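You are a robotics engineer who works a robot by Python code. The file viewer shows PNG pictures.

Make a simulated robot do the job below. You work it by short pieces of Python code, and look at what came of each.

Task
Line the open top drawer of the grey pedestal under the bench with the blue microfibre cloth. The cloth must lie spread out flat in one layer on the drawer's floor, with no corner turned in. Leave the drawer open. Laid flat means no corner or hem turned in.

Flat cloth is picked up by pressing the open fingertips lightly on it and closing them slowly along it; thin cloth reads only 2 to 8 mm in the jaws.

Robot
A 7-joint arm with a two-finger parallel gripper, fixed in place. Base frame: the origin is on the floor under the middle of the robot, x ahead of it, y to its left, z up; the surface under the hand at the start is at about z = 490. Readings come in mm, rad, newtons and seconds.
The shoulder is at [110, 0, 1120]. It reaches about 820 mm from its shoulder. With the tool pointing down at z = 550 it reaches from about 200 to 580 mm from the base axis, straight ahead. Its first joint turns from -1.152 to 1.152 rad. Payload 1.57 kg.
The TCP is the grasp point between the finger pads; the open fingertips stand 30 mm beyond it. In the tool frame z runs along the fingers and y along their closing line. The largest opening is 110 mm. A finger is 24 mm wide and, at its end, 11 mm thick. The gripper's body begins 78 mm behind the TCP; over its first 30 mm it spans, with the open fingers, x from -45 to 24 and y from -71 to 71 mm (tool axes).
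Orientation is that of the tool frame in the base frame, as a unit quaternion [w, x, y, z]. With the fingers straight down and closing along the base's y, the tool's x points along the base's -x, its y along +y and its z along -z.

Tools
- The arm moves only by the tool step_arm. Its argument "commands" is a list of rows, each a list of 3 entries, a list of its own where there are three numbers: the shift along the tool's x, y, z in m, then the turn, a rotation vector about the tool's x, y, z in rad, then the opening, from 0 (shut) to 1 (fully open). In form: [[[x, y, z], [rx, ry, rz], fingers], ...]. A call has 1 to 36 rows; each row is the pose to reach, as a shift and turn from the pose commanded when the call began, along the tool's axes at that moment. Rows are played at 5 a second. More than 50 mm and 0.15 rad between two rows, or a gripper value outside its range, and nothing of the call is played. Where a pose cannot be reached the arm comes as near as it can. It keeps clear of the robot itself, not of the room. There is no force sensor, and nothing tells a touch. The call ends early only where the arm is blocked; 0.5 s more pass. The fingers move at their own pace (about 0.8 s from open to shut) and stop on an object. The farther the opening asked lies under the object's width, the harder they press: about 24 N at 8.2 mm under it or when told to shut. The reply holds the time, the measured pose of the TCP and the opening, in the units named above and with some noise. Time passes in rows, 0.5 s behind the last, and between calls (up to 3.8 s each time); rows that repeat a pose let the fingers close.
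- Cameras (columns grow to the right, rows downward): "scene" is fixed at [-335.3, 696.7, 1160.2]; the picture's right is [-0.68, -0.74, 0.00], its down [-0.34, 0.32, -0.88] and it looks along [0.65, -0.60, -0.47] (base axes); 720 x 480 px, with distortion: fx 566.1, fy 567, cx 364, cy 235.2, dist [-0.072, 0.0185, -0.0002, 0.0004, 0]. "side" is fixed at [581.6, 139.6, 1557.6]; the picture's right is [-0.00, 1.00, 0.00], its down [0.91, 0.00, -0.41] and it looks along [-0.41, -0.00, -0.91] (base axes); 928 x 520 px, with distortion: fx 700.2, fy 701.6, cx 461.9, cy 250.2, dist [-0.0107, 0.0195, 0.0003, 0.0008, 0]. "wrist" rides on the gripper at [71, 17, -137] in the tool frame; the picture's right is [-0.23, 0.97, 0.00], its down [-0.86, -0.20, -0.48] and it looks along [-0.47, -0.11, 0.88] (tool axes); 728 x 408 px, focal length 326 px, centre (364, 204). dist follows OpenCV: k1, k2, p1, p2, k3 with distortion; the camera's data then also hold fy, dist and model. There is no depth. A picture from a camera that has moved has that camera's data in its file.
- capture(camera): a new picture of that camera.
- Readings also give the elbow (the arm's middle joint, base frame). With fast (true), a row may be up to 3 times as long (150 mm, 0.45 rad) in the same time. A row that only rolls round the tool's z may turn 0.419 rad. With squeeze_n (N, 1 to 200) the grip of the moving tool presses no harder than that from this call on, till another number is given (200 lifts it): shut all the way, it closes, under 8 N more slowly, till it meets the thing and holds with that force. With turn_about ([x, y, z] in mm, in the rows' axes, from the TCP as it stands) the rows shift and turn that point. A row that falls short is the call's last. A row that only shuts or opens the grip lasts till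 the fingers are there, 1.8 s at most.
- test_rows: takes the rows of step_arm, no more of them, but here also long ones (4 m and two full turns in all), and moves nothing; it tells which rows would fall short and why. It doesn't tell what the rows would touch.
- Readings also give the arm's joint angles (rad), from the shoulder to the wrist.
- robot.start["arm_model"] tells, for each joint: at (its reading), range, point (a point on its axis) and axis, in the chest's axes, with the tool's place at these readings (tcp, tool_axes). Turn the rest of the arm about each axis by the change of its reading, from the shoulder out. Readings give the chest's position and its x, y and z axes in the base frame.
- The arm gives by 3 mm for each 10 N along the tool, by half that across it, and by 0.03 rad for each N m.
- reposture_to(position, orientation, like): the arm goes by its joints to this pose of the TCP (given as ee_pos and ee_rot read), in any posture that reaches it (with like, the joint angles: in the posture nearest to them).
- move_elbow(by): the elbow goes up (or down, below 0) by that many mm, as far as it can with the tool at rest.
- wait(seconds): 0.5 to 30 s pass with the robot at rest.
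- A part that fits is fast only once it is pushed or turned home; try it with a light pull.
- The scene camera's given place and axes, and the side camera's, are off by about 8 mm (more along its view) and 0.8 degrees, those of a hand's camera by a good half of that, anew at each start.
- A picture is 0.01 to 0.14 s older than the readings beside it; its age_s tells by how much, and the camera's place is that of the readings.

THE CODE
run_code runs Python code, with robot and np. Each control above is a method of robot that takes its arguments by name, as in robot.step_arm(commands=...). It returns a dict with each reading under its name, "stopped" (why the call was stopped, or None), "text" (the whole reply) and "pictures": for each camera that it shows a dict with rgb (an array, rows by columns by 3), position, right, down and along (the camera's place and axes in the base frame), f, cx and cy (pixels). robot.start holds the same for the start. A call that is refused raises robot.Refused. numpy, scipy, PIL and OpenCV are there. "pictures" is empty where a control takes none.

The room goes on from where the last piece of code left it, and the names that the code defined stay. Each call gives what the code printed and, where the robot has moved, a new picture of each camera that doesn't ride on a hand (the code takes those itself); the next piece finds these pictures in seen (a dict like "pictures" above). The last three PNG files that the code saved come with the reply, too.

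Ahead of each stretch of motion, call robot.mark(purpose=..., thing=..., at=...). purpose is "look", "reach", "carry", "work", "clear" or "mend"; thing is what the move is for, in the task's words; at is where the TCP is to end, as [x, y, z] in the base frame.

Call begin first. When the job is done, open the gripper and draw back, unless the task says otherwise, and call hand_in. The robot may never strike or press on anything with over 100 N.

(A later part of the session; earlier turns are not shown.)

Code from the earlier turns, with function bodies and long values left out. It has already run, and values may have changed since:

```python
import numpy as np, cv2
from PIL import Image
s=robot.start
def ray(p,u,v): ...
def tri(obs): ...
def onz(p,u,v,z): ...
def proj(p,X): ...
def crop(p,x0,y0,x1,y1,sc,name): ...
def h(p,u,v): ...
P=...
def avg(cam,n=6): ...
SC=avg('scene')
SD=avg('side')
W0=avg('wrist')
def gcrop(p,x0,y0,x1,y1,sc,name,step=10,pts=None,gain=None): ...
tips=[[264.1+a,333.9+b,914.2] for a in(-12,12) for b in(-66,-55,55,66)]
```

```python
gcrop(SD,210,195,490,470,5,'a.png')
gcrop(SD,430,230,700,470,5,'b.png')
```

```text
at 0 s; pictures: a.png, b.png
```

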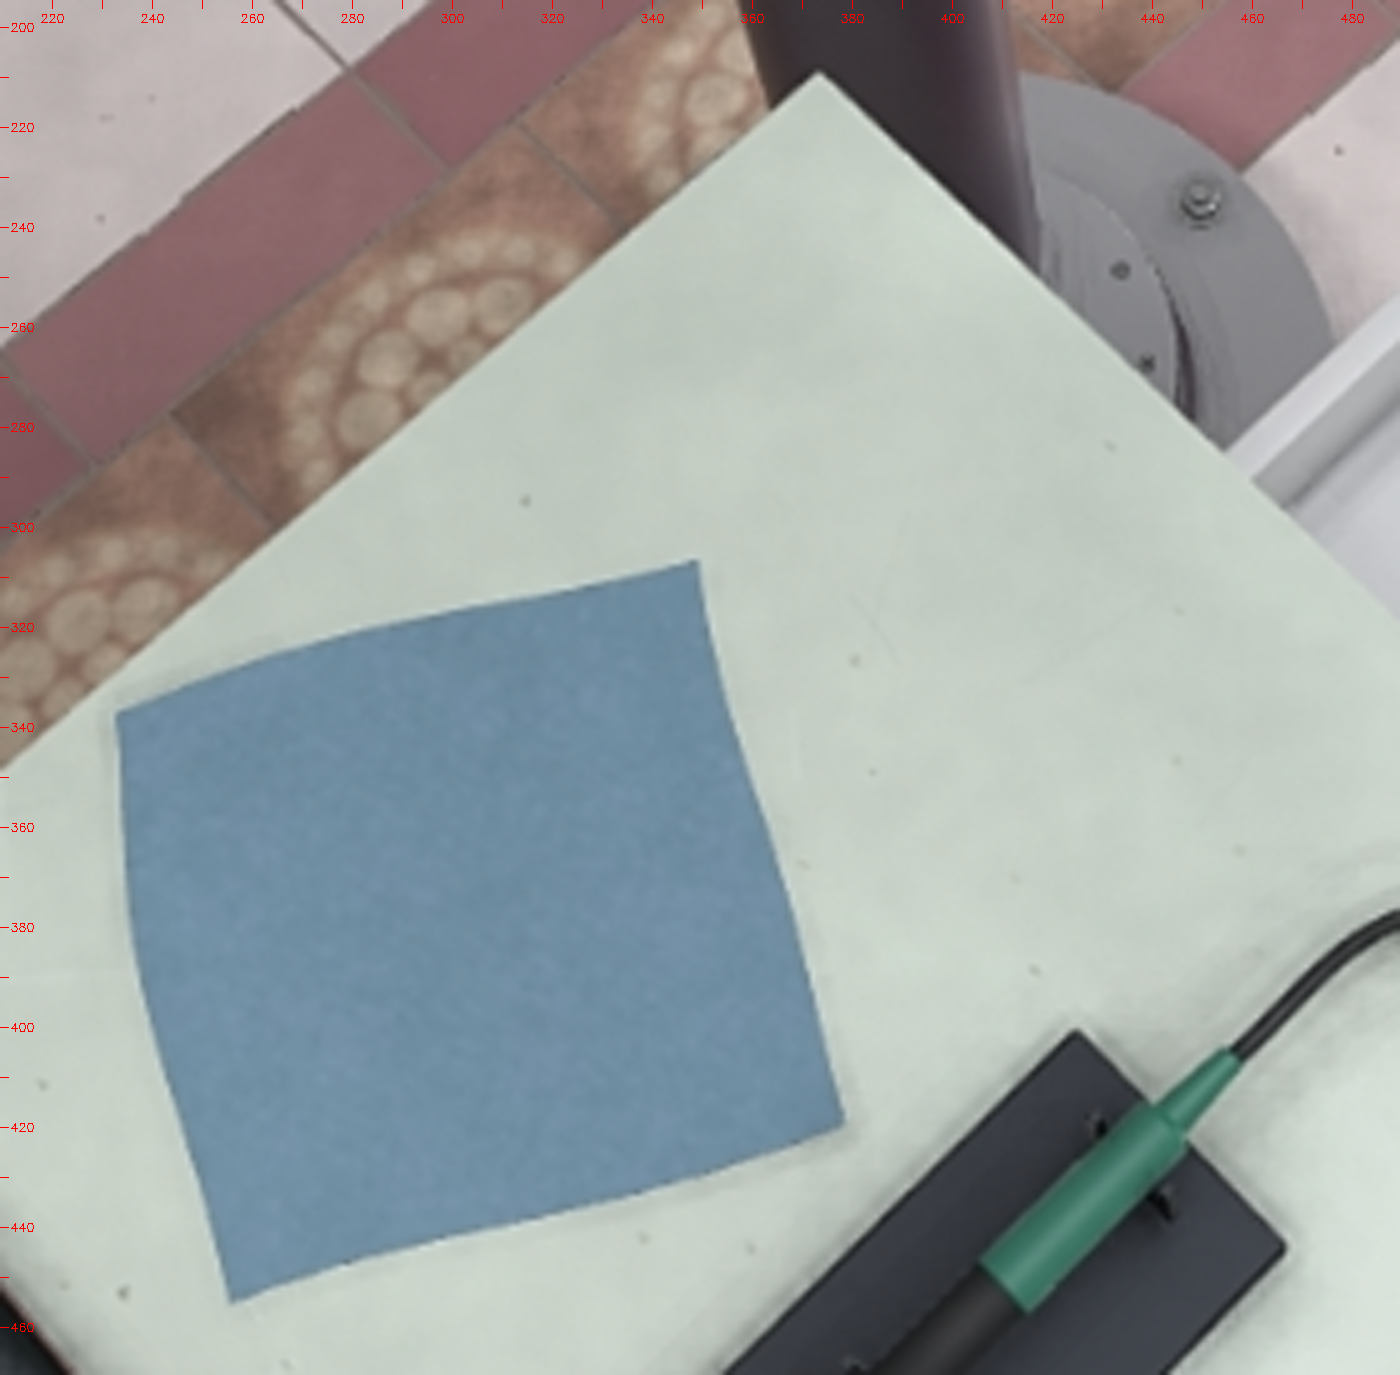

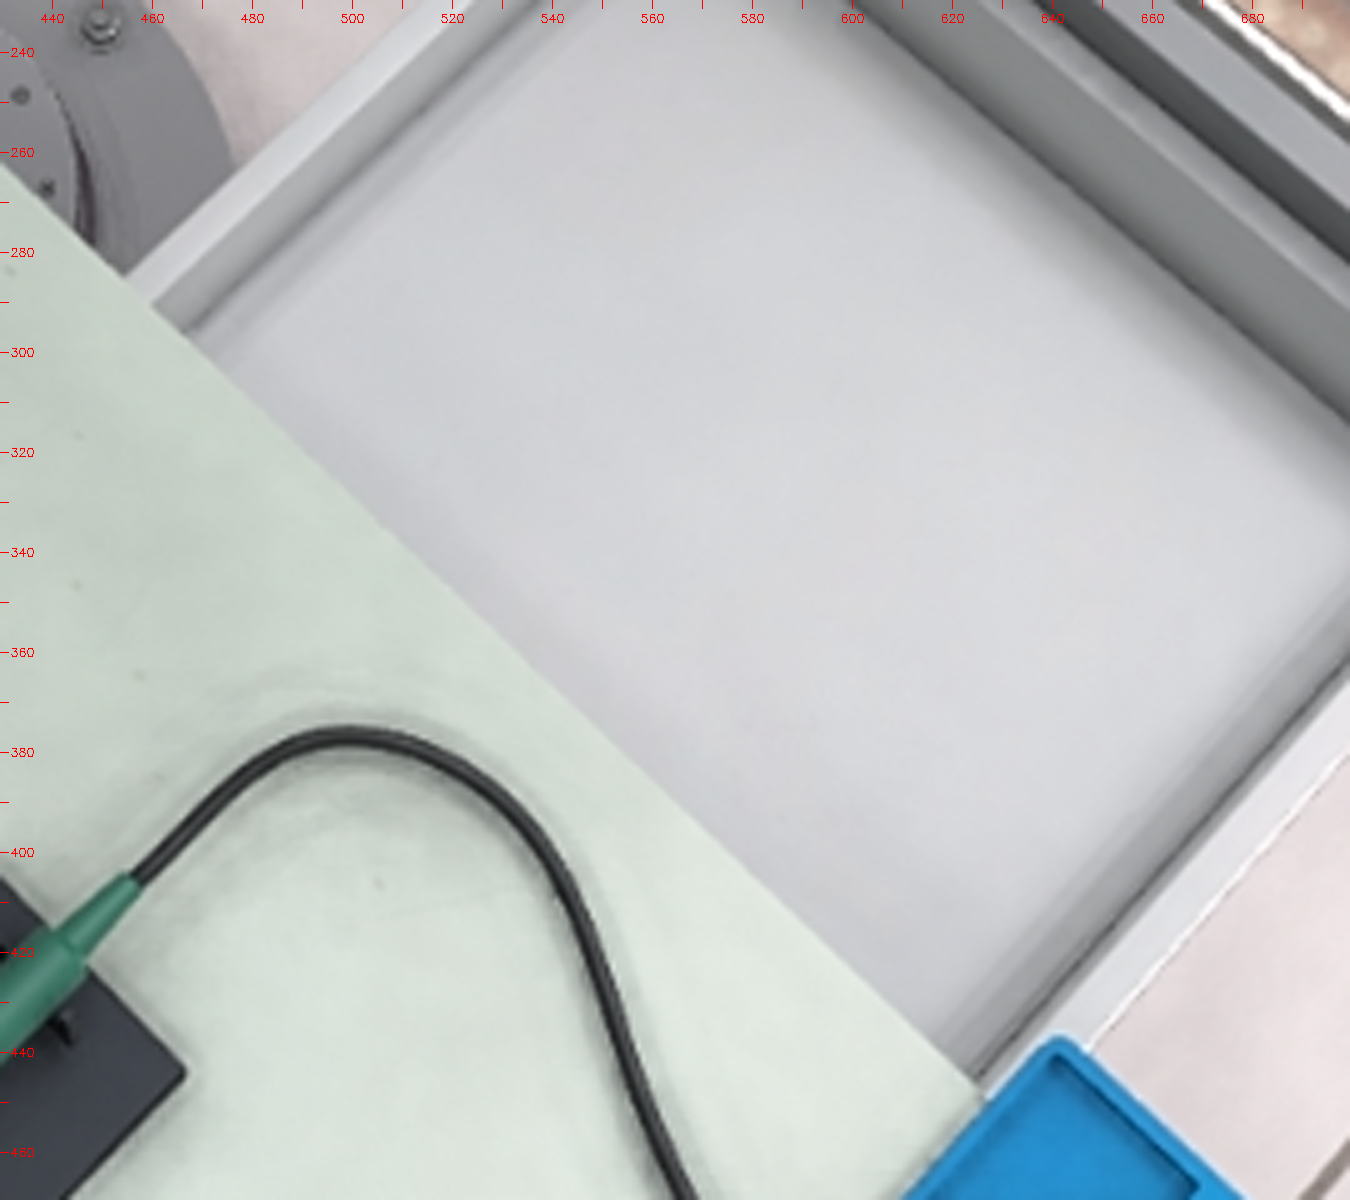

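```python
from scipy.optimize import least_squares
from scipy.spatial.transform import Rotation as Rot
def q2R(q): return Rot.from_quat([q[1],q[2],q[3],q[0]]).as_matrix()
def adj(p,d):
    R=np.array([p['right'],p['down'],p['along']]).T
    R2=R@Rot.from_rotvec(d[3:6]).as_matrix()
    q=dict(p);q['position']=np.array(p['position'])+R@d[:3];q['right'],q['down'],q['along']=R2.T
    return q
CAM={'sc':(SC,0),'sd':(SD,1),'w0':(W0,2)}
OBS={
'bc':{'w0':(40.25,66),'sd':(373.3,208.7),'sc':(458.5,237.75)},
'bcb':{'w0':(60,63.75),'sc':(457.4,249.9)},
'C':{'w0':(99.5,189.5),'sd':(349.1,306.5),'sc':(407.5,207.6)},
'B':{'w0':(20.75,238.75),'sd':(232.7,337.1),'sc':(440.1,179.6)},
'A':{'sd':(255.7,455.1),'sc':(377.25,168.1)},
'D':{'sd':(378.5,419.3),'sc':(339.9,191.1)},
's1':{'w0':(58.75,185.25),'sd':(314.5,294.7)},
's2':{'w0':(141,201.25),'sd':(380.3,326.7)},
's3':{'w0':(164,148.25),'sd':(431.5,283.7)},
'st2':{'w0':(263,275.25),'sd':(467.1,443.9),'sc':(288,200.75)},
'st1':{'sd':(424.7,400.1),'sc':(325.9,200.9)},
'fFL':{'w0':(494.5,42.9),'sd':(722.1,334.5)},
'rFL':{'w0':(509.1,43.7),'sd':(736.7,322.9)},
'tOL':{'w0':(554.5,42.9),'sd':(778.1,324.5),'sc':(106,449.75)},
'tIL':{'w0':(544.9,54.3),'sd':(771.7,331.1),'sc':(110.5,439.75)},
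'tOR':{'sd':(566.5,150.3),'sc':(418.75,459.25)},
'tIR':{'sd':(559.7,156.3),'sc':(417.75,448.75)},
'mat':{'w0':(405.1,243.9),'sd':(641.3,436.1)},
}
T0=np.array([264.1,333.9,944.2]);R0=q2R([0.001,0.001,1,0])
# finger obs: (cam, TCP, R, sx(tool x sign), sy, half opening, uv)
FO=[('w0',T0,R0,1,-1,55,(249.5,174.25)),('w0',T0,R0,-1,-1,55,(264.75,210.75)),
('w0',T0,R0,1,1,55,(459.1,129.7)),('w0',T0,R0,-1,1,55,(461.7,169.9)),
('sd',T0,R0,-1,-1,55,(593.9,224.1)),('sd',T0,R0,-1,1,55,(705.7,224.1)),
('sc',T0,R0,-1,-1,55,(284.1,144.2)),('sc',T0,R0,1,-1,55,(293.1,147.6)),('sc',T0,R0,1,1,55,(220.2,169.8))]
SAMEZ=[['bc','s1','s2','s3'],['tOL','tIL','tOR','tIR'],['st1','st2']]
ZFIX={}
def BA(verbose=True):
    names=list(OBS)
    X0=[tri([(CAM[c][0],*uv) for c,uv in OBS[n].items()])[0] for n in names]
    x0=np.r_[np.zeros(18),0,12,30,np.ravel(X0)]
    def res(x):
        cams={c:adj(p,x[6*i:6*i+6]) for c,(p,i) in CAM.items()}
        X=dict(zip(names,x[21:].reshape(-1,3)));r=[]
        for n in names:
            for c,uv in OBS[n].items(): r+=list((proj(cams[c],X[n])[0]-uv)/0.6)
        for c,T,R,sx,sy,ho,uv in FO:
            r+=list((proj(cams[c],T+R@[sx*x[19],sy*(ho+x[18]),x[20]])[0]-uv)/1.0)
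        for g in SAMEZ:
            m=np.mean([X[n][2] for n in g]);r+=[(X[n][2]-m)/0.3 for n in g]
        for n,z in ZFIX.items(): r.append((X[n][2]-z)/0.5)
        r+=list((X['bc']-X['bcb'])[:2]/0.7)+list((X['fFL']-X['rFL'])[:2]/0.7)
        for i,(sp,sr) in enumerate([(6,.01),(6,.01),(3.5,.006)]):
            r+=list(x[6*i:6*i+3]/[sp,sp,sp*1.5])+list(x[6*i+3:6*i+6]/sr)
        r+=[x[18]/2,(x[19]-12)/1,(x[20]-30)/1]
        return np.array(r)
    o=least_squares(res,x0,x_scale=np.r_[[1,1,1,.002,.002,.002]*3,np.ones(len(x0)-18)],loss='soft_l1')
    x=o.x;cov=np.linalg.inv(o.jac.T@o.jac);sd=np.sqrt(np.diag(cov))
    X=dict(zip(names,x[21:].reshape(-1,3)))
    if verbose:
        print('cost',o.cost,'n',len(o.fun),'max',np.abs(o.fun).max())
        for i in range(3): print(x[6*i:6*i+3],np.degrees(x[6*i+3:6*i+6]).round(2).tolist())
        print('finger',x[18:21])
        for i,n in enumerate(names): print(n,X[n],sd[21+3*i:24+3*i])
    return x,X
xb,XP=BA()
SCa=adj(SC,xb[:6]);SDa=adj(SD,xb[6:12]);W0a=adj(W0,xb[12:18])
for uv in [(557,70.3),(507,129.5),(551,160),(464,179),(426.5,223),(467,247),(619,2),(663,45)]:
    F=onz(W0a,*uv,0);print(uv,F,proj(SDa,F),proj(SCa,F))
```

```text
cost 11.307561072506367 n 137 max 1.711428341771845
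[ 0.  -1.9 -8. ] [-0.2, 0.18, 0.97]
[ 1.4 -0.4  3. ] [-0.6, 0.24, 0.34]
[5.  0.7 7. ] [0.18, 0.21, -0.35]
finger [ 1.2 11.4 29.9]
bc [159.2  25.7 719.2] [1.8 3.4 2.8]
bcb [159.4  25.7 694.9] [1.8 3.5 3. ]
C [296.3   1.6 719.8] [1.6 3.7 3. ]
B [ 336.3 -138.9  722.8] [2.1 5.2 3.2]
A [476.2 -95.6 720.3] [2.9 4.8 3.8]
D [436.3  44.8 722.5] [2.3 3.3 3.4]
s1 [280.3 -43.4 719.3] [1.7 4.2 2.8]
s2 [322.3  41.7 719.3] [1.6 3.3 2.8]
s3 [266.  104.4 719.3] [1.3 2.6 2.8]
st2 [464.8 148.6 725.3] [2.4 2.3 3.1]
st1 [414.6  98.6 725.4] [2.  2.8 3.1]
fFL [266.4 554.2 489.5] [1.8 2.8 6.5]
rFL [266.2 554.4 550.4] [1.8 2.8 5.6]
tOL [275.4 605.7 574.1] [1.8 3.  4.1]
tIL [287.  593.9 574.2] [1.8 2.8 4.1]
tOR [-19.3 314.7 574.1] [3.1 2.1 4.1]
tIR [ -7.3 303.  574.2] [3.  2.1 4.1]
mat [456.5 351.  722.5] [2.2 1.1 3. ]
(557, 70.3) [444.2 906.3   0. ] [[821.9 481.4]] [[-16.7 709.5]]
(507, 129.5) [598.3 753.3   0. ] [[762.5 561.4]] [[ 44.8 587.2]]
(551, 160) [743.  901.7   0. ] [[852.4 643.3]] [[-48.7 582.5]]
(464, 179) [748.7 598.9   0. ] [[696.7 646.5]] [[ 90.7 498.6]]
(426.5, 223) [904.4 442.3   0. ] [[624.1 743.3]] [[126.3 428.8]]
(467, 247) [1054.5  587.1    0. ] [[715.4 847.5]] [[ 54.4 425. ]]
(619, 2) [ 297.3 1066.7    0. ] [[880.9 411.1]] [[-124.8  902.7]]
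(663, 45) [ 441.3 1209.7    0. ] [[965.8 480. ]] [[-272.5  905.4]]
at 0 s; pictures: none, as the robot has not moved
```

```python
import time,shutil,os
print(shutil.which('gcc'), shutil.which('cc'), os.cpu_count())
FL=onz(SDa,722.1,334.5,490);FR=onz(SDa,567,201.5,490)
BL=onz(SCa,231.5,293.7,490);BR=onz(SCa,385.5,295.5,490)
print(FL,FR,BL,BR,np.linalg.norm(FL-FR),np.linalg.norm(FL-BL))
U=(FL-FR)/np.linalg.norm(FL-FR);N=np.array([-U[1],U[0],0]);print(np.degrees(np.arctan2(U[1],U[0])))
e1=XP['bc'];e2=onz(SDa,626,449,719.5)
for n,X in dict(e1=e1,e2=e2,mat=XP['mat'],BL=BL,BR=BR,pedL=onz(SCa,195,268,600),pedR=onz(SCa,409,270,600)).items(): print(n,(X-FR)@U,(X-FR)@N)
def Rdown(ydeg):
    a=np.radians(ydeg);y=np.array([np.cos(a),np.sin(a),0]);z=np.array([0,0,-1.]);return np.c_[np.cross(y,z),y,z]
def rowsof(poses,T,R):
    return [[list(map(float,R.T@(np.array(p)-T)/1000)),list(map(float,Rot.from_matrix(R.T@r).as_rotvec())),float(g)] for p,r,g in poses]
ctr=FR+U*170-N*135;print(ctr)
for ya,yb in[(107,134.7),(16,44.7),(107,44.7),(61,90),(151,180),(196,224.7)]:
    ps=[([380,-40,850],Rdown(ya),.4),([380,-40,750],Rdown(ya),.4),([380,-40,900],Rdown(ya),.4),([*ctr[:2],900],Rdown(yb),.4),([*ctr[:2],520],Rdown(yb),.4),([*(ctr+70*Rdown(yb)[:,1])[:2],520],Rdown(yb),.4)]
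    print(ya,yb,robot.test_rows(commands=rowsof(ps,T0,R0))['text'])
```

```text
None None 2
[266.4 553.7 490. ] [ 30.9 324.1 490. ] [595.9 225.1 490. ] [361.   -6.9 490. ] 328.99713862232693 465.41380627841573
44.27593809450944
e1 -116.3628170311173 -303.22965003830956
e2 320.88747166796554 -300.87778124254413
mat 323.59051717242625 -277.88566796319105
BL 335.46648883979174 -465.368841439053
BR 5.320737366375181 -467.45941039066213
pedL 374.6287066976566 -389.5720415266753
pedR -39.66053227488628 -392.18200131300057
[246.8 346.1 490. ]
107 134.7 every row is in reach
16 44.7 would fall short: row 5, 6 (row 5: joint 1, 7 at its end (1 is at the shoulder); short by 298.0 mm and 0.0 rad; another posture of the arm reaches the last pose)
107 44.7 would fall short: row 5, 6 (row 5: joint 1, 7 at its end (1 is at the shoulder); short by 298.0 mm and 0.0 rad; another posture of the arm reaches the last pose)
61 90 every row is in reach
151 180 every row is in reach
196 224.7 every row is in reach
at 0 s; pictures: scene, side
```

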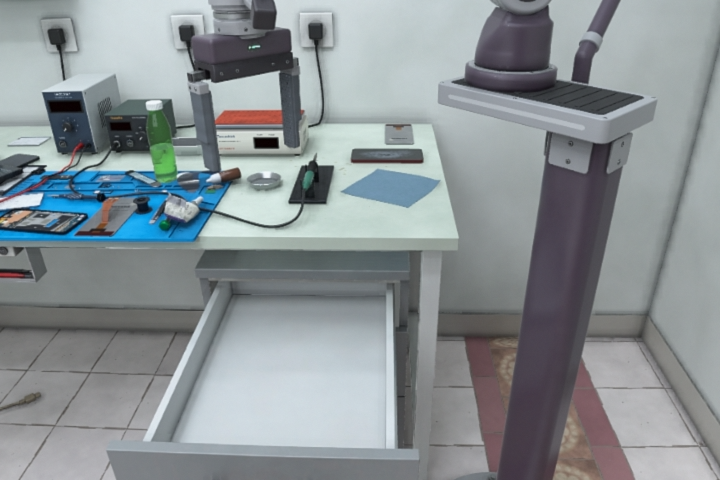

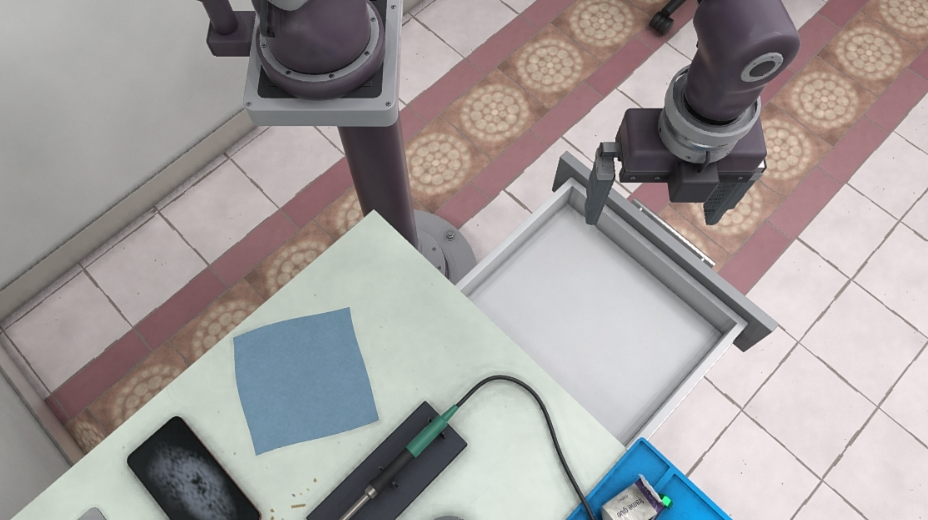

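```python
src=r'''
import numpy as np, scipy.sparse as sp, sys, pickle
from scipy.spatial import cKDTree
class Cloth:
    def __init__(s,c,n=15,L=.147,ang=0,mu=.5,seed=0,k=60.):
        g=np.linspace(-L/2,L/2,n);X=np.array([[a,b,0] for a in g for b in g]);s.n=n;s.L=L
        ca,sa=np.cos(ang),np.sin(ang);X[:,:2]=X[:,:2]@np.array([[ca,sa],[-sa,ca]])
        T=[]
        for i in range(n-1):
            for j in range(n-1):
                a,b,c2,d=i*n+j,(i+1)*n+j,(i+1)*n+j+1,i*n+j+1
                T+=[[a,b,c2],[a,c2,d]] if (i+j)%2 else [[a,b,d],[b,c2,d]]
        s.T=T=np.array(T);E={}
        for t in T:
            for q in range(3): E.setdefault(tuple(sorted((t[q],t[(q+1)%3]))),[]).append(t[(q+2)%3])
        ed=np.array(list(E));m=len(ed);N=n*n
        s.D=sp.csr_matrix((np.r_[np.ones(m),-np.ones(m)],(np.r_[np.arange(m),np.arange(m)],np.r_[ed[:,0],ed[:,1]])),(m,N));s.DT=s.D.T.tocsr()
        s.l0=np.linalg.norm(s.D@X,axis=1);rho=.25;s.m=rho*L*L/N;B=rho*9.81*c**3
        Q=np.zeros((N,N));cot=lambda a,b:a@b/np.linalg.norm(np.cross(a,b))
        for (a,b),o in E.items():
            if len(o)<2: continue
            e0=X[b]-X[a];e1=X[o[0]]-X[a];e2=X[o[1]]-X[a];e3=X[o[0]]-X[b];e4=X[o[1]]-X[b]
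            c1,c2,c3,c4=cot(e0,e1),cot(e0,e2),cot(-e0,e3),cot(-e0,e4)
            K=np.array([c3+c4,c1+c2,-c1-c3,-c2-c4]);A=(np.linalg.norm(np.cross(e0,e1))+np.linalg.norm(np.cross(e0,e2)))/2
            ix=[a,b,o[0],o[1]];Q[np.ix_(ix,ix)]+=B*np.outer(K,K)/A
        s.Q=sp.csr_matrix(Q);s.X0=X.copy();r=np.random.default_rng(seed)
        s.X=X.copy();s.V=0*X;s.k=k;s.mu=mu;s.r=r
        lam=np.linalg.eigvalsh(Q)[-1]+7*k;s.dt=1.3/np.sqrt(lam/s.m);s.pi=np.zeros((0,),int);s.cnt=0;s.pairs=None
    def nb(s):
        X=s.X;C=X[s.T].mean(1);pr=cKDTree(X).sparse_distance_matrix(cKDTree(C),.010,output_type='ndarray')
        v,t=pr['i'],pr['j'];ok=np.linalg.norm(s.X0[v]-s.X0[s.T[t]].mean(1),axis=1)>.017
        v,t=v[ok],t[ok]
        if not len(v): s.pairs=None;return
        P=X[s.T[t]];e1=P[:,1]-P[:,0];e2=P[:,2]-P[:,0];nn=np.cross(e1,e2);a2=(nn*nn).sum(1);d=X[v]-P[:,0]
        b1=(np.cross(d,e2)*nn).sum(1)/a2;b2=(np.cross(e1,d)*nn).sum(1)/a2;b0=1-b1-b2;nn/=np.sqrt(a2)[:,None];hh=(d*nn).sum(1)
        ok=(np.minimum(np.minimum(b0,b1),b2)>-.1)&(abs(hh)<.006)
        if not ok.any(): s.pairs=None;return
        v,t,nn=v[ok],t[ok],nn[ok]*np.sign(hh[ok])[:,None];m=len(v)
        M=sp.csr_matrix((np.c_[np.ones(m),-b0[ok],-b1[ok],-b2[ok]].ravel(),np.c_[v,s.T[t]].ravel(),np.arange(m+1)*4),(m,len(X)))
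        s.pairs=(M,M.T.tocsr(),nn)
    def run(s,dur,f):
        ns=int(dur/s.dt);dt=s.dt
        for i in range(ns):
            if s.cnt%25==0: s.nb()
            s.cnt+=1
            X=s.X;e=s.D@X;l=np.sqrt(np.einsum('ij,ij->i',e,e))
            F=-(s.DT@(e*(s.k*(1-s.l0/l))[:,None]))-s.Q@X
            if s.pairs is not None:
                M,MT,nn=s.pairs;hh=np.einsum('ij,ij->i',M@X,nn);F+=MT@(nn*(np.maximum(.002-hh,0)*15)[:,None])
            V=s.V*(1-6*dt)+F*(dt/s.m);V[:,2]-=9.81*dt
            V-=(s.DT@(s.D@V))*0.004
            j=np.maximum(-(X[:,2]/dt+V[:,2]),0);V[:,2]+=j
            vt=np.sqrt(V[:,0]**2+V[:,1]**2)+1e-12;V[:,:2]*=np.maximum(1-s.mu*j/vt,0)[:,None]
            Xn=X+V*dt;f((i+1)/ns,Xn);s.V=(Xn-X)/dt;s.X=Xn
    def score(s):
        P=s.X[s.T];nz=np.cross(P[:,1]-P[:,0],P[:,2]-P[:,0])[:,2]/2
        return round(nz.sum()/s.L**2,3),int((nz<0).sum()),round(s.X[:,2].max()*1000,1)
sm=lambda u:u*u*(3-2*u)
def trial(c,kind,seed=0,back=0.,mu=.5):
    ang=np.pi/4 if kind.startswith('corner') else 0
    C=Cloth(c,ang=ang,seed=seed,mu=mu);X0=C.X0;ym=X0[:,1].max();h=C.L/14*(np.sqrt(.5) if ang else 1)
    ro,ri={'edge':(1,5),'edge7':(1,7),'edge0':(0,4),'mid':(1,13),'corner':(2,8),'corner1':(1,7)}[kind]
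    yo,yi=ym-ro*h,ym-ri*h;yc=(yo+yi)/2;w=(yo-yi)/2;col=abs(X0[:,0])<.012
    po=np.where(col&(abs(X0[:,1]-yo)<1e-4))[0];pi=np.where(col&(abs(X0[:,1]-yi)<1e-4))[0]
    rid=np.where(col&(abs(X0[:,1]-yc)<w-1e-4))[0]
    C.X[:,2]+=.002*np.exp(-((X0[:,1]-yc)/(w*.7))**2)+C.r.random(len(X0))*2e-4
    snaps=[];g=.002
    def f(u,X):
        hw=w+(g-w)*u;X[po]=X0[po];X[pi]=X0[pi];X[po,1]=yc+hw;X[pi,1]=yc-hw
        X[rid,1]=np.clip(X[rid,1],yc-hw,yc+hw)
        if u<.3: X[rid,2]=np.maximum(X[rid,2],(1-abs(X0[rid,1]-yc)/w)*.7*np.sqrt(w*w-hw*hw))
    C.run(.8,f);snaps.append(C.X.copy());G=C.X[rid].copy()
    free=np.setdiff1d(np.arange(len(X0)),rid)
    def hold(p):
        def f(u,X):
            d=p(u);X[rid]=G+d
            Y=X-(d+[0,yc,0]);pen=np.minimum(np.minimum(.012-abs(Y[:,0]),.013-abs(Y[:,1])),Y[:,2]-.001);pen[rid]=0
            ix=np.where(pen>0)[0]
            for i in ix:
                a=[.012-abs(Y[i,0]),.013-abs(Y[i,1]),Y[i,2]-.001];q=int(np.argmin(a));X[i,q]+=a[q]*(-1 if q==2 else np.sign(Y[i,q]))
        return f
    Lf=yi+ym;H=Lf+.04
    C.run(1.,hold(lambda u:np.array([0,0,H*sm(u)])));C.run(.6,hold(lambda u:np.array([0,0,H])));snaps.append(C.X.copy())
    if kind=='mid': wp=[(0,H),(0,0)];du=[1.]
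    else: wp=[(0,H),(.03,Lf-.005),(.03+Lf*.55,Lf*.45),(.03+Lf*1.05,.02),(.03+Lf*1.05-back,0)];du=[.4,.7,.7,.4]
    for i,(a,b,d) in enumerate(zip(wp,wp[1:],du)):
        C.run(d,hold(lambda u:np.array([0,a[0]+(b[0]-a[0])*u,a[1]+(b[1]-a[1])*u])))
        if i==1 or kind=='mid': snaps.append(C.X.copy())
    y1=yc+wp[-1][0];snaps.append(C.X.copy());X1=C.X.copy()
    und=(abs(X1[:,0])<.013)&(abs(X1[:,1]-y1)<.014)&(X1[:,2]<.003);und[rid]=False
    ix=np.where(und)[0];sg=np.sign(X1[ix,1]-y1)
    def f(u,X): X[ix]=X1[ix];X[ix,1]+=sg*(w-g)*u
    C.run(.6,f);C.run(.5,lambda u,X:None);snaps.append(C.X.copy())
    return C.score(),snaps,C.T
if __name__=='__main__':
    out={}
    for a in eval(sys.argv[1]):
        out[a]=trial(*a);print(a,out[a][0],flush=True);pickle.dump(out,open(sys.argv[2],'wb'))
'''
open('mycloth.py','w').write(src)
import importlib,sys;sys.path.insert(0,'.')
import mycloth;importlib.reload(mycloth)
def draw(res,name):
    rows=[]
    for key,(sc,sn,T) in res.items():
        row=[]
        for k,X in enumerate(sn):
            for view in ([(1,2,0),(0,2,1)] if k==1 else [(1,2,0)] if k==2 else [(1,0,2)]):
                im=np.full((230,230,3),255,np.uint8);Y=(X-(X.max(0)+X.min(0))/2)*1000
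                P=Y[T];nn=np.cross(P[:,1]-P[:,0],P[:,2]-P[:,0]);nn/=np.linalg.norm(nn,axis=1)[:,None]
                for i in np.argsort(P[:,:,view[2]].mean(1)):
                    v=nn[i,view[2]];c=(60,int(80+100*v),int(130+120*v)) if v>0 else (int(130-120*v),70,60)
                    cv2.fillConvexPoly(im,np.c_[115+P[i,:,view[0]],115-P[i,:,view[1]]].astype(np.int32),c)
                row.append(im)
        r=np.hstack(row);cv2.putText(r,str(key)+str(tuple(map(float,sc))),(3,12),0,.45,(0,0,0),1);rows.append(r)
    Image.fromarray(np.vstack(rows)).save(name)
t=time.time();res={}
for a in[(.018,'edge'),(.018,'corner'),(.018,'mid')]:
    res[a]=mycloth.trial(*a);print(a,res[a][0],time.time()-t)
draw(res,'a.png')
```

```text
(0.018, 'edge') (np.float64(0.227), 152, np.float64(47.0)) 3.1983747482299805
(0.018, 'corner') (np.float64(0.677), 46, np.float64(23.6)) 5.968902826309204
(0.018, 'mid') (np.float64(0.009), 187, np.float64(34.1)) 9.02100133895874
at 0 s; pictures: a.png
```

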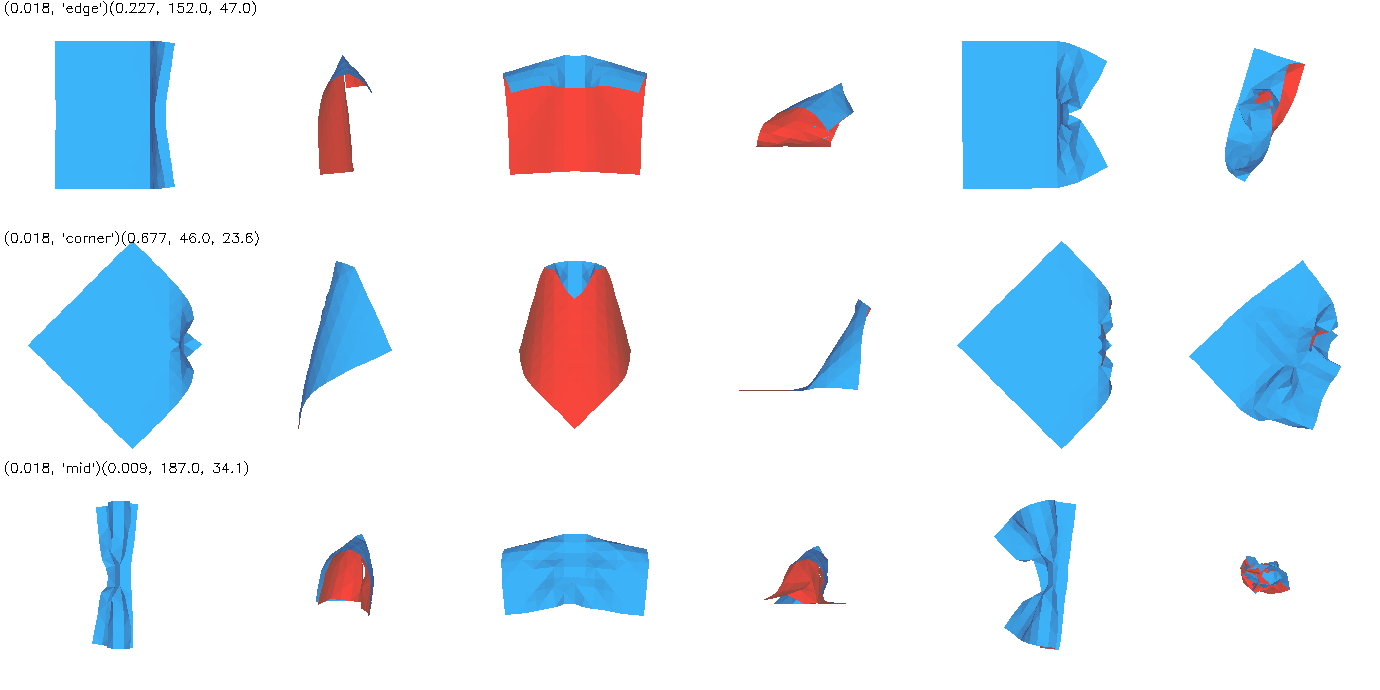

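```python
src2=src.replace("""    def f(u,X): X[ix]=X1[ix];X[ix,1]+=sg*(w-g)*u
    C.run(.6,f);C.run(.5,lambda u,X:None);snaps.append(C.X.copy())""","""    C.nb=lambda:None;C.pairs=None
    def f(u,X): pass
    C.run(1.,f);snaps.append(C.X.copy())""")
src2=src2.replace("(.03+Lf*1.05,.02),(.03+Lf*1.05-back,0)]","(.03+Lf*1.05,.025),(.03+Lf*1.05-back,0)]")
open('mycloth.py','w').write(src2);importlib.reload(mycloth)
for nm,lst in [('a.png',[(c,'edge',0,b) for c in(.010,.016,.025) for b in(0,.02)]),('b.png',[(c,k,0,.02) for c in(.010,.016,.025) for k in('edge7','edge0')]),('c.png',[(c,k,0,.02) for c in(.010,.016,.025) for k in('corner','corner1')])]:
    res={}
    for a in lst: res[a]=mycloth.trial(*a)
    draw(res,nm)
```

```text
Traceback (most recent call last):
  File "code9", line 7, in <module>
    open('mycloth.py','w').write(src2);importlib.reload(mycloth)
                                       ~~~~~~~~~~~~~~~~^^^^^^^^^
ImportError: module mycloth not in sys.modules
at 0 s; pictures: none, as the robot has not moved
```

```python
MC={'__name__':'m'};exec(src2,MC)
for nm,lst in [('a.png',[(c,'edge',0,b) for c in(.010,.016,.025) for b in(0,.02)]),('b.png',[(c,k,0,.02) for c in(.010,.016,.025) for k in('edge7','edge0')]),('c.png',[(c,k,0,.02) for c in(.010,.016,.025) for k in('corner','corner1')])]:
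    res={}
    for a in lst: res[a]=MC['trial'](*a)
    draw(res,nm)
```

```text
at 0 s; pictures: a.png, b.png, c.png
```

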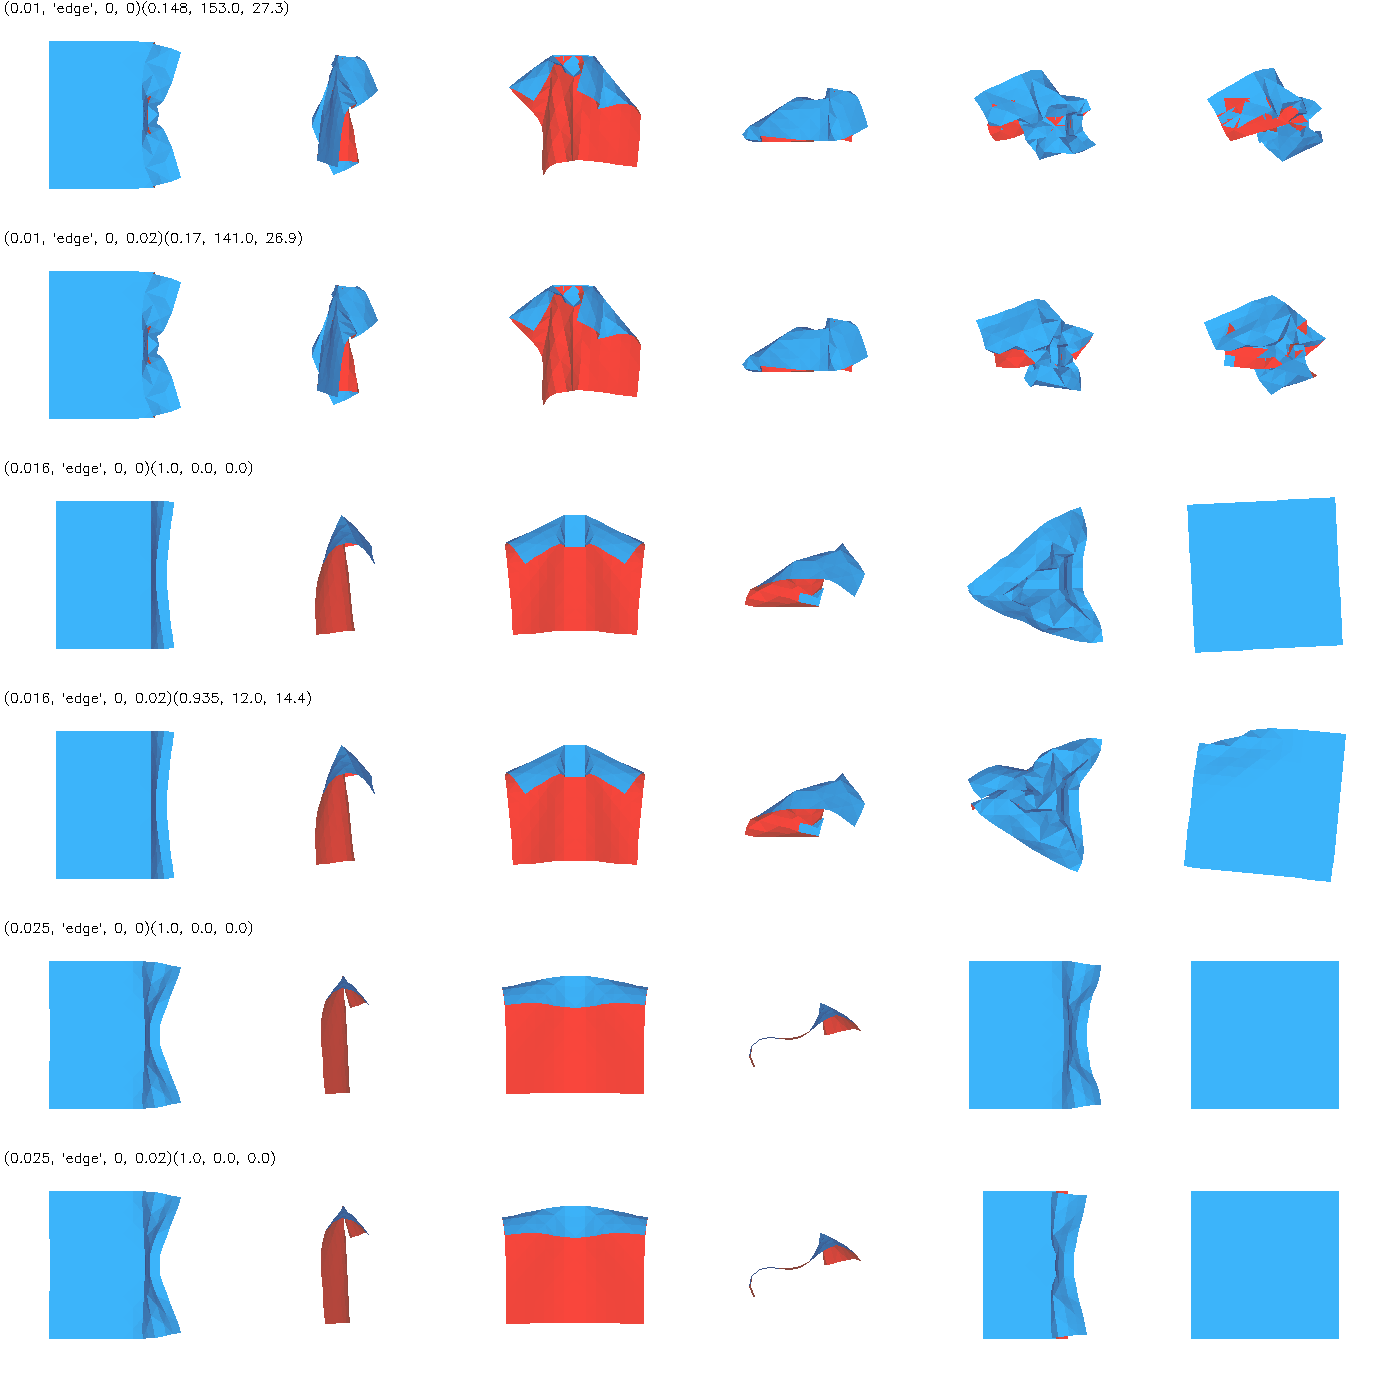

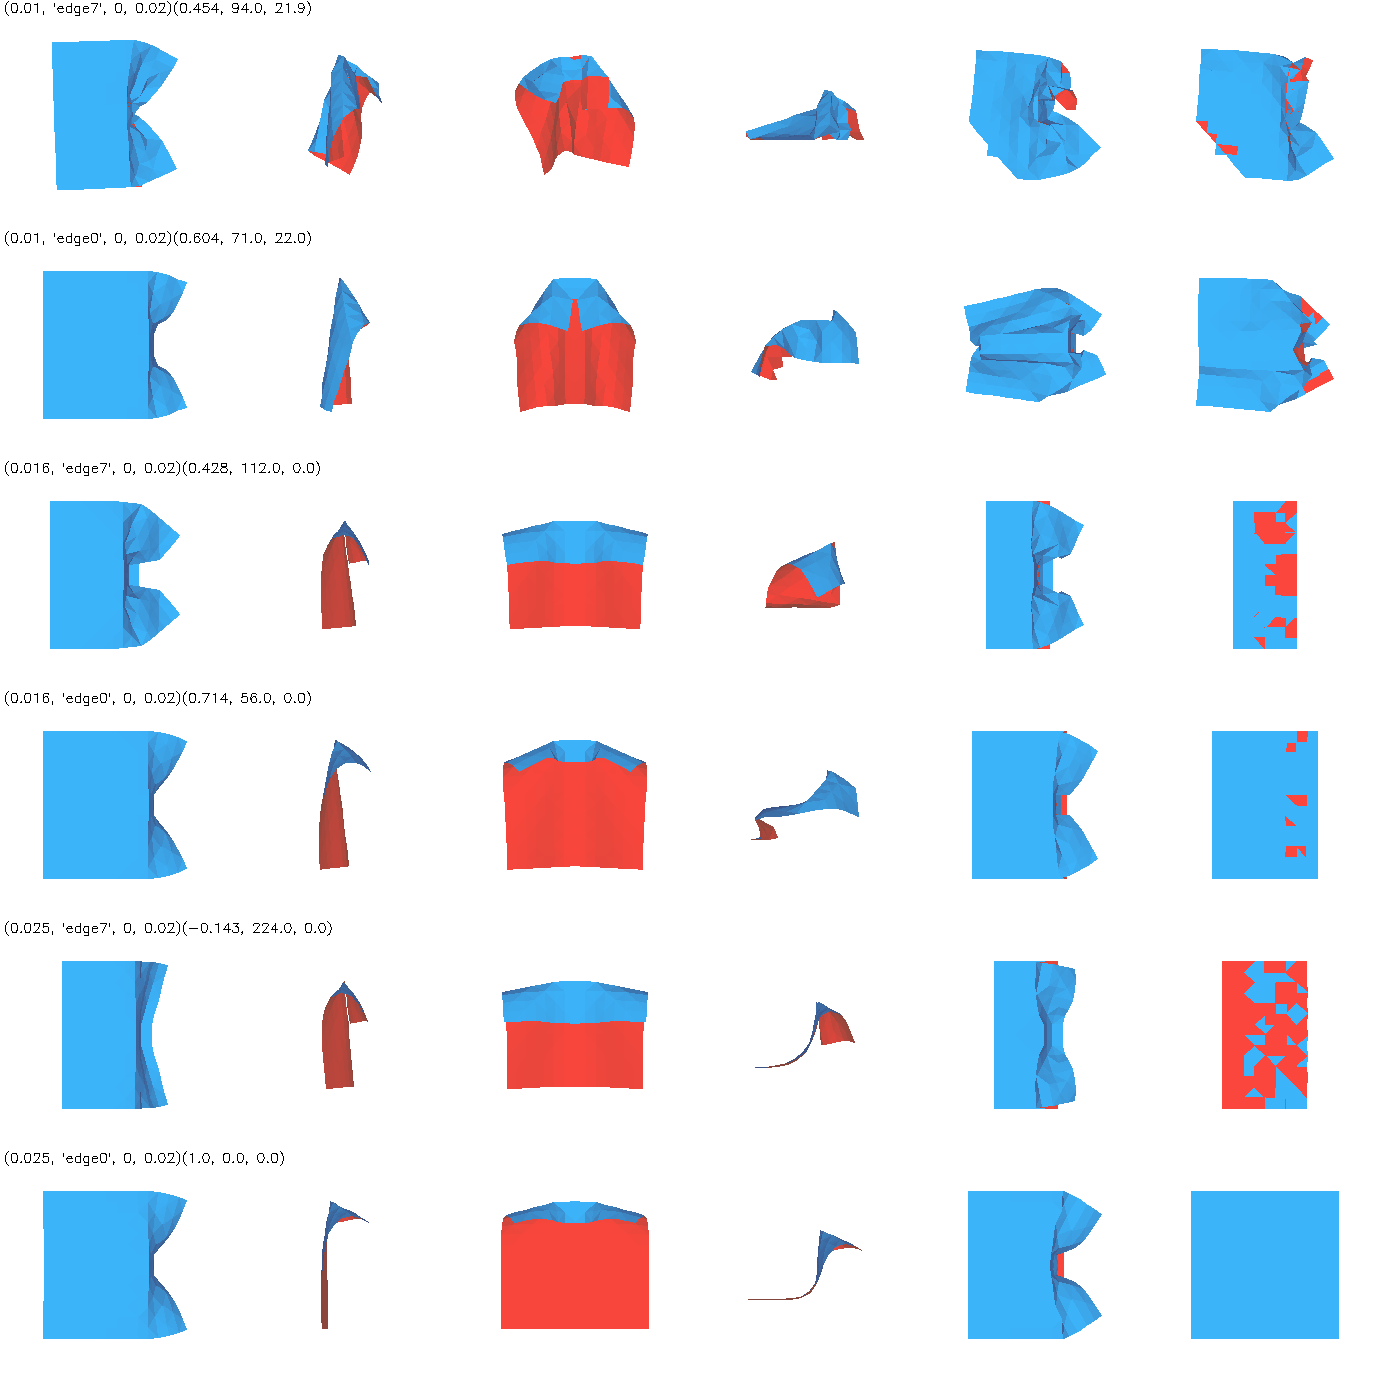

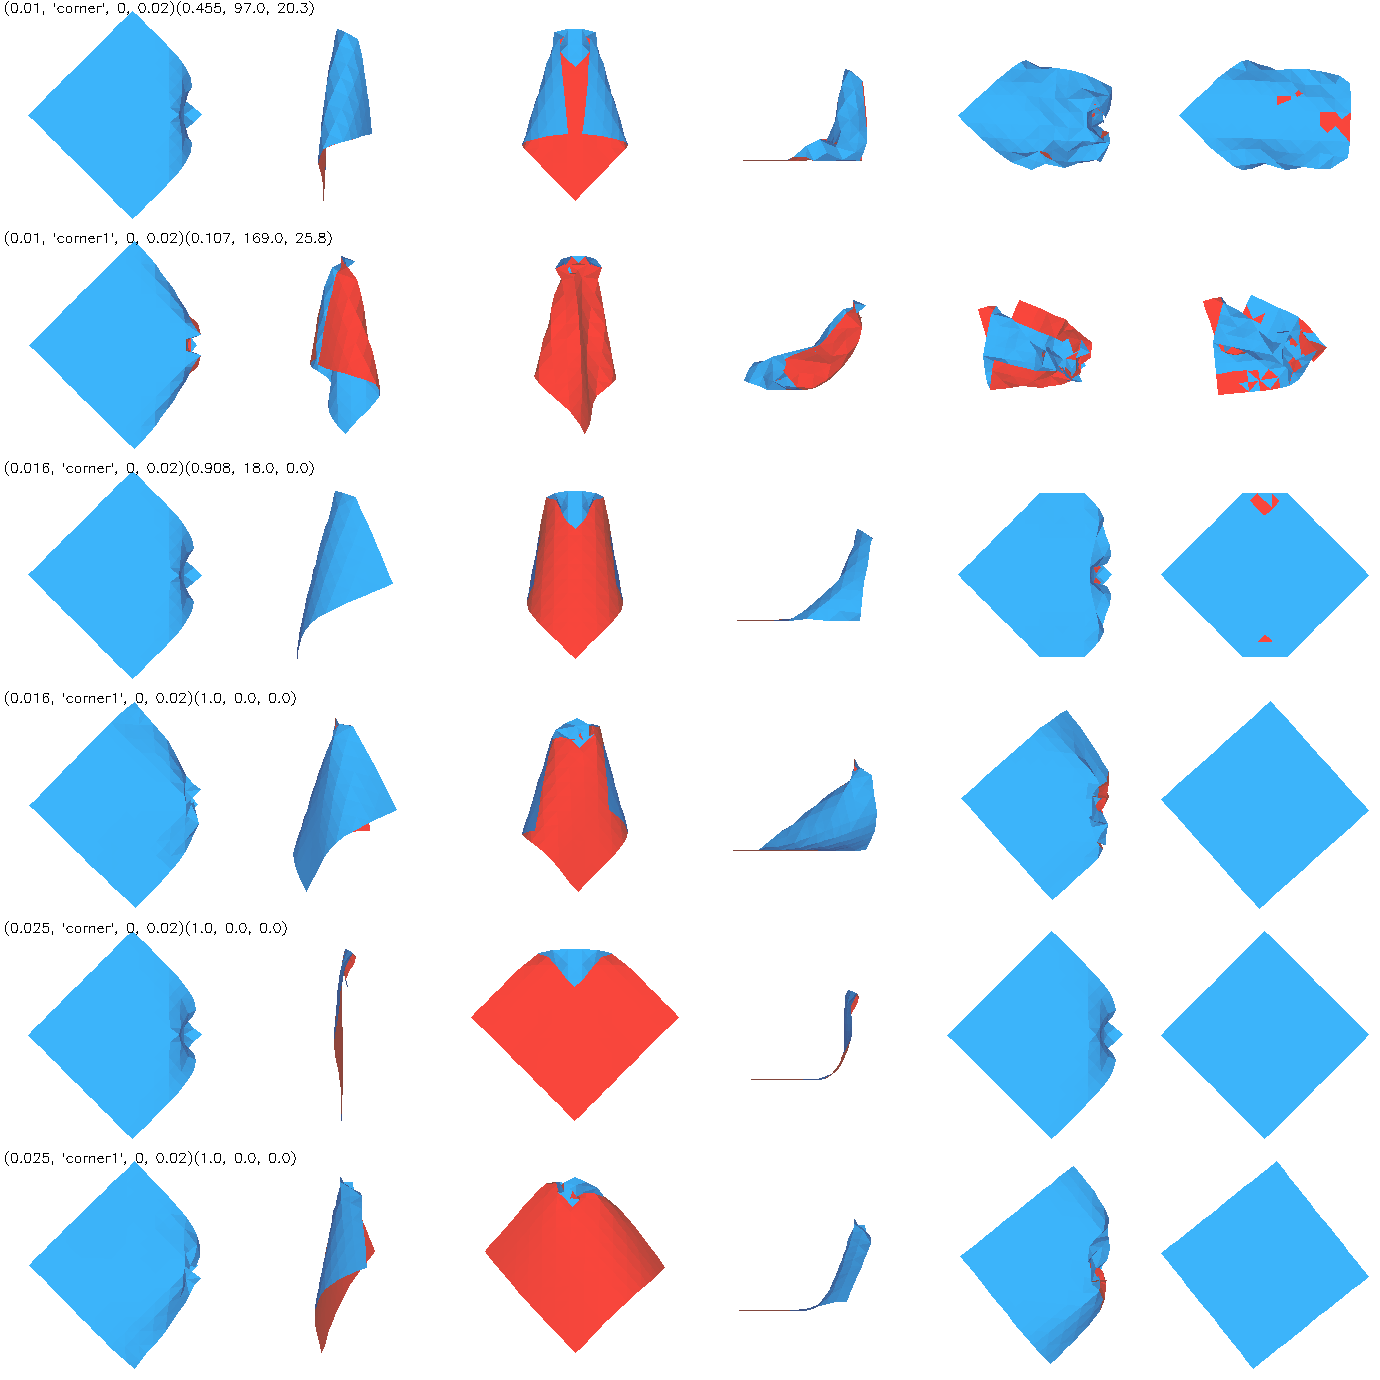

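```python
src3=src2[:src2.index('def trial')]+r'''
import copy
def Rx(a): return np.array([[1,0,0],[0,np.cos(a),np.sin(a)],[0,-np.sin(a),np.cos(a)]])
def pick(c,ro,ri,seed=0,mu=.5,n=15,k=60.):
    C=Cloth(c,n=n,seed=seed,mu=mu,k=k);X0=C.X0;ym=X0[:,1].max();h=C.L/(n-1)
    yo,yi=ym-ro*h,ym-ri*h;yc=(yo+yi)/2;w=(yo-yi)/2;col=abs(X0[:,0])<.0125
    po=np.where(col&(abs(X0[:,1]-yo)<1e-4))[0];pi=np.where(col&(abs(X0[:,1]-yi)<1e-4))[0]
    rid=np.where(col&(abs(X0[:,1]-yc)<w+1e-4))[0];r2=np.setdiff1d(rid,np.r_[po,pi])
    C.X[:,2]+=.002*np.exp(-((X0[:,1]-yc)/(w*.7))**2)+C.r.random(len(X0))*2e-4;g=.003
    def f(u,X):
        hw=w+(g-w)*u;X[po]=X0[po];X[pi]=X0[pi];X[po,1]=yc+hw;X[pi,1]=yc-hw
        X[r2,1]=np.clip(X[r2,1],yc-hw,yc+hw)
        if u<.3: X[r2,2]=np.maximum(X[r2,2],(1-abs(X0[r2,1]-yc)/w)*.7*np.sqrt(w*w-hw*hw))
    C.run(.8,f);C.sn=[C.X.copy()];C.rid=rid;C.G=C.X[rid]-[0,yc,0];C.yc=yc;C.Lf=yi+ym;C.w=w;C.po=po;C.pi=pi
    H=C.Lf+.04
    move(C,(0,0,0),(0,H,0),1.,True);move(C,(0,H,0),(0,H,0),.5);C.sn.append(C.X.copy());C.H=H
    return C
def move(C,a,b,dur,smooth=False):
    a=np.array(a,float);b=np.array(b,float)
    def f(u,X):
        p=a+(b-a)*(sm(u) if smooth else u);R=Rx(np.radians(p[2]));d=np.array([0,C.yc+p[0],p[1]])
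        X[C.rid]=C.G@R.T+d
        Y=(X-d)@R;pen=np.minimum(np.minimum(.012-abs(Y[:,0]),.013-abs(Y[:,1])),Y[:,2]-.001);pen[C.rid]=0
        for i in np.where(pen>0)[0]:
            aa=[.012-abs(Y[i,0]),.013-abs(Y[i,1]),Y[i,2]-.001];q=int(np.argmin(aa));X[i]+=R[:,q]*aa[q]*(-1 if q==2 else np.sign(Y[i,q]))
    C.run(dur,f)
def lay(C0,wp,du,snap=2):
    C=copy.deepcopy(C0);wp=[(0,C.H,0)]+wp
    for i,(a,b,d) in enumerate(zip(wp,wp[1:],du)):
        move(C,a,b,d)
        if i==snap: C.sn.append(C.X.copy())
    C.sn.append(C.X.copy());X1=C.X.copy();ix=np.r_[C.po,C.pi];sg=np.r_[np.ones(len(C.po)),-np.ones(len(C.pi))]
    def f(u,X): X[ix]=X1[ix];X[ix,1]+=sg*(C.w-.003)*u
    C.run(.6,f);C.run(.5,lambda u,X:None);C.sn.append(C.X.copy())
    return C.score(),C.sn,C.T
def paths(Lf):
    return {
    'shallow':([(0,Lf+.015,0),(.06,Lf-.012,0),(.11,Lf*.6,0),(.16,.025,0),(.165,0,0)],[.3,.6,.6,.7,.4]),
    'tilt40':([(0,Lf+.015,40),(.05,Lf*.8,40),(.09,Lf*.5,40),(.13,.025,20),(.135,0,0)],[.6,.5,.5,.7,.5]),
    'quick':([(.03,Lf+.02,0),(.08,Lf*.85,0),(.12,Lf*.5,0),(.15,.02,0),(.155,0,0)],[.15,.13,.12,.15,.25]),
    }
'''
MC={'__name__':'m'};exec(src3,MC)
for nm,c in[('a.png',.012),('b.png',.016),('c.png',.022)]:
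    res={}
    for ro,ri in[(1,5),(1,7)]:
        C=MC['pick'](c,ro,ri)
        for k,(wp,du) in MC['paths'](C.Lf).items(): res[(c,ro,ri,k)]=MC['lay'](C,wp,du)
    draw(res,nm)
```

```text
at 0 s; pictures: a.png, b.png, c.png
```

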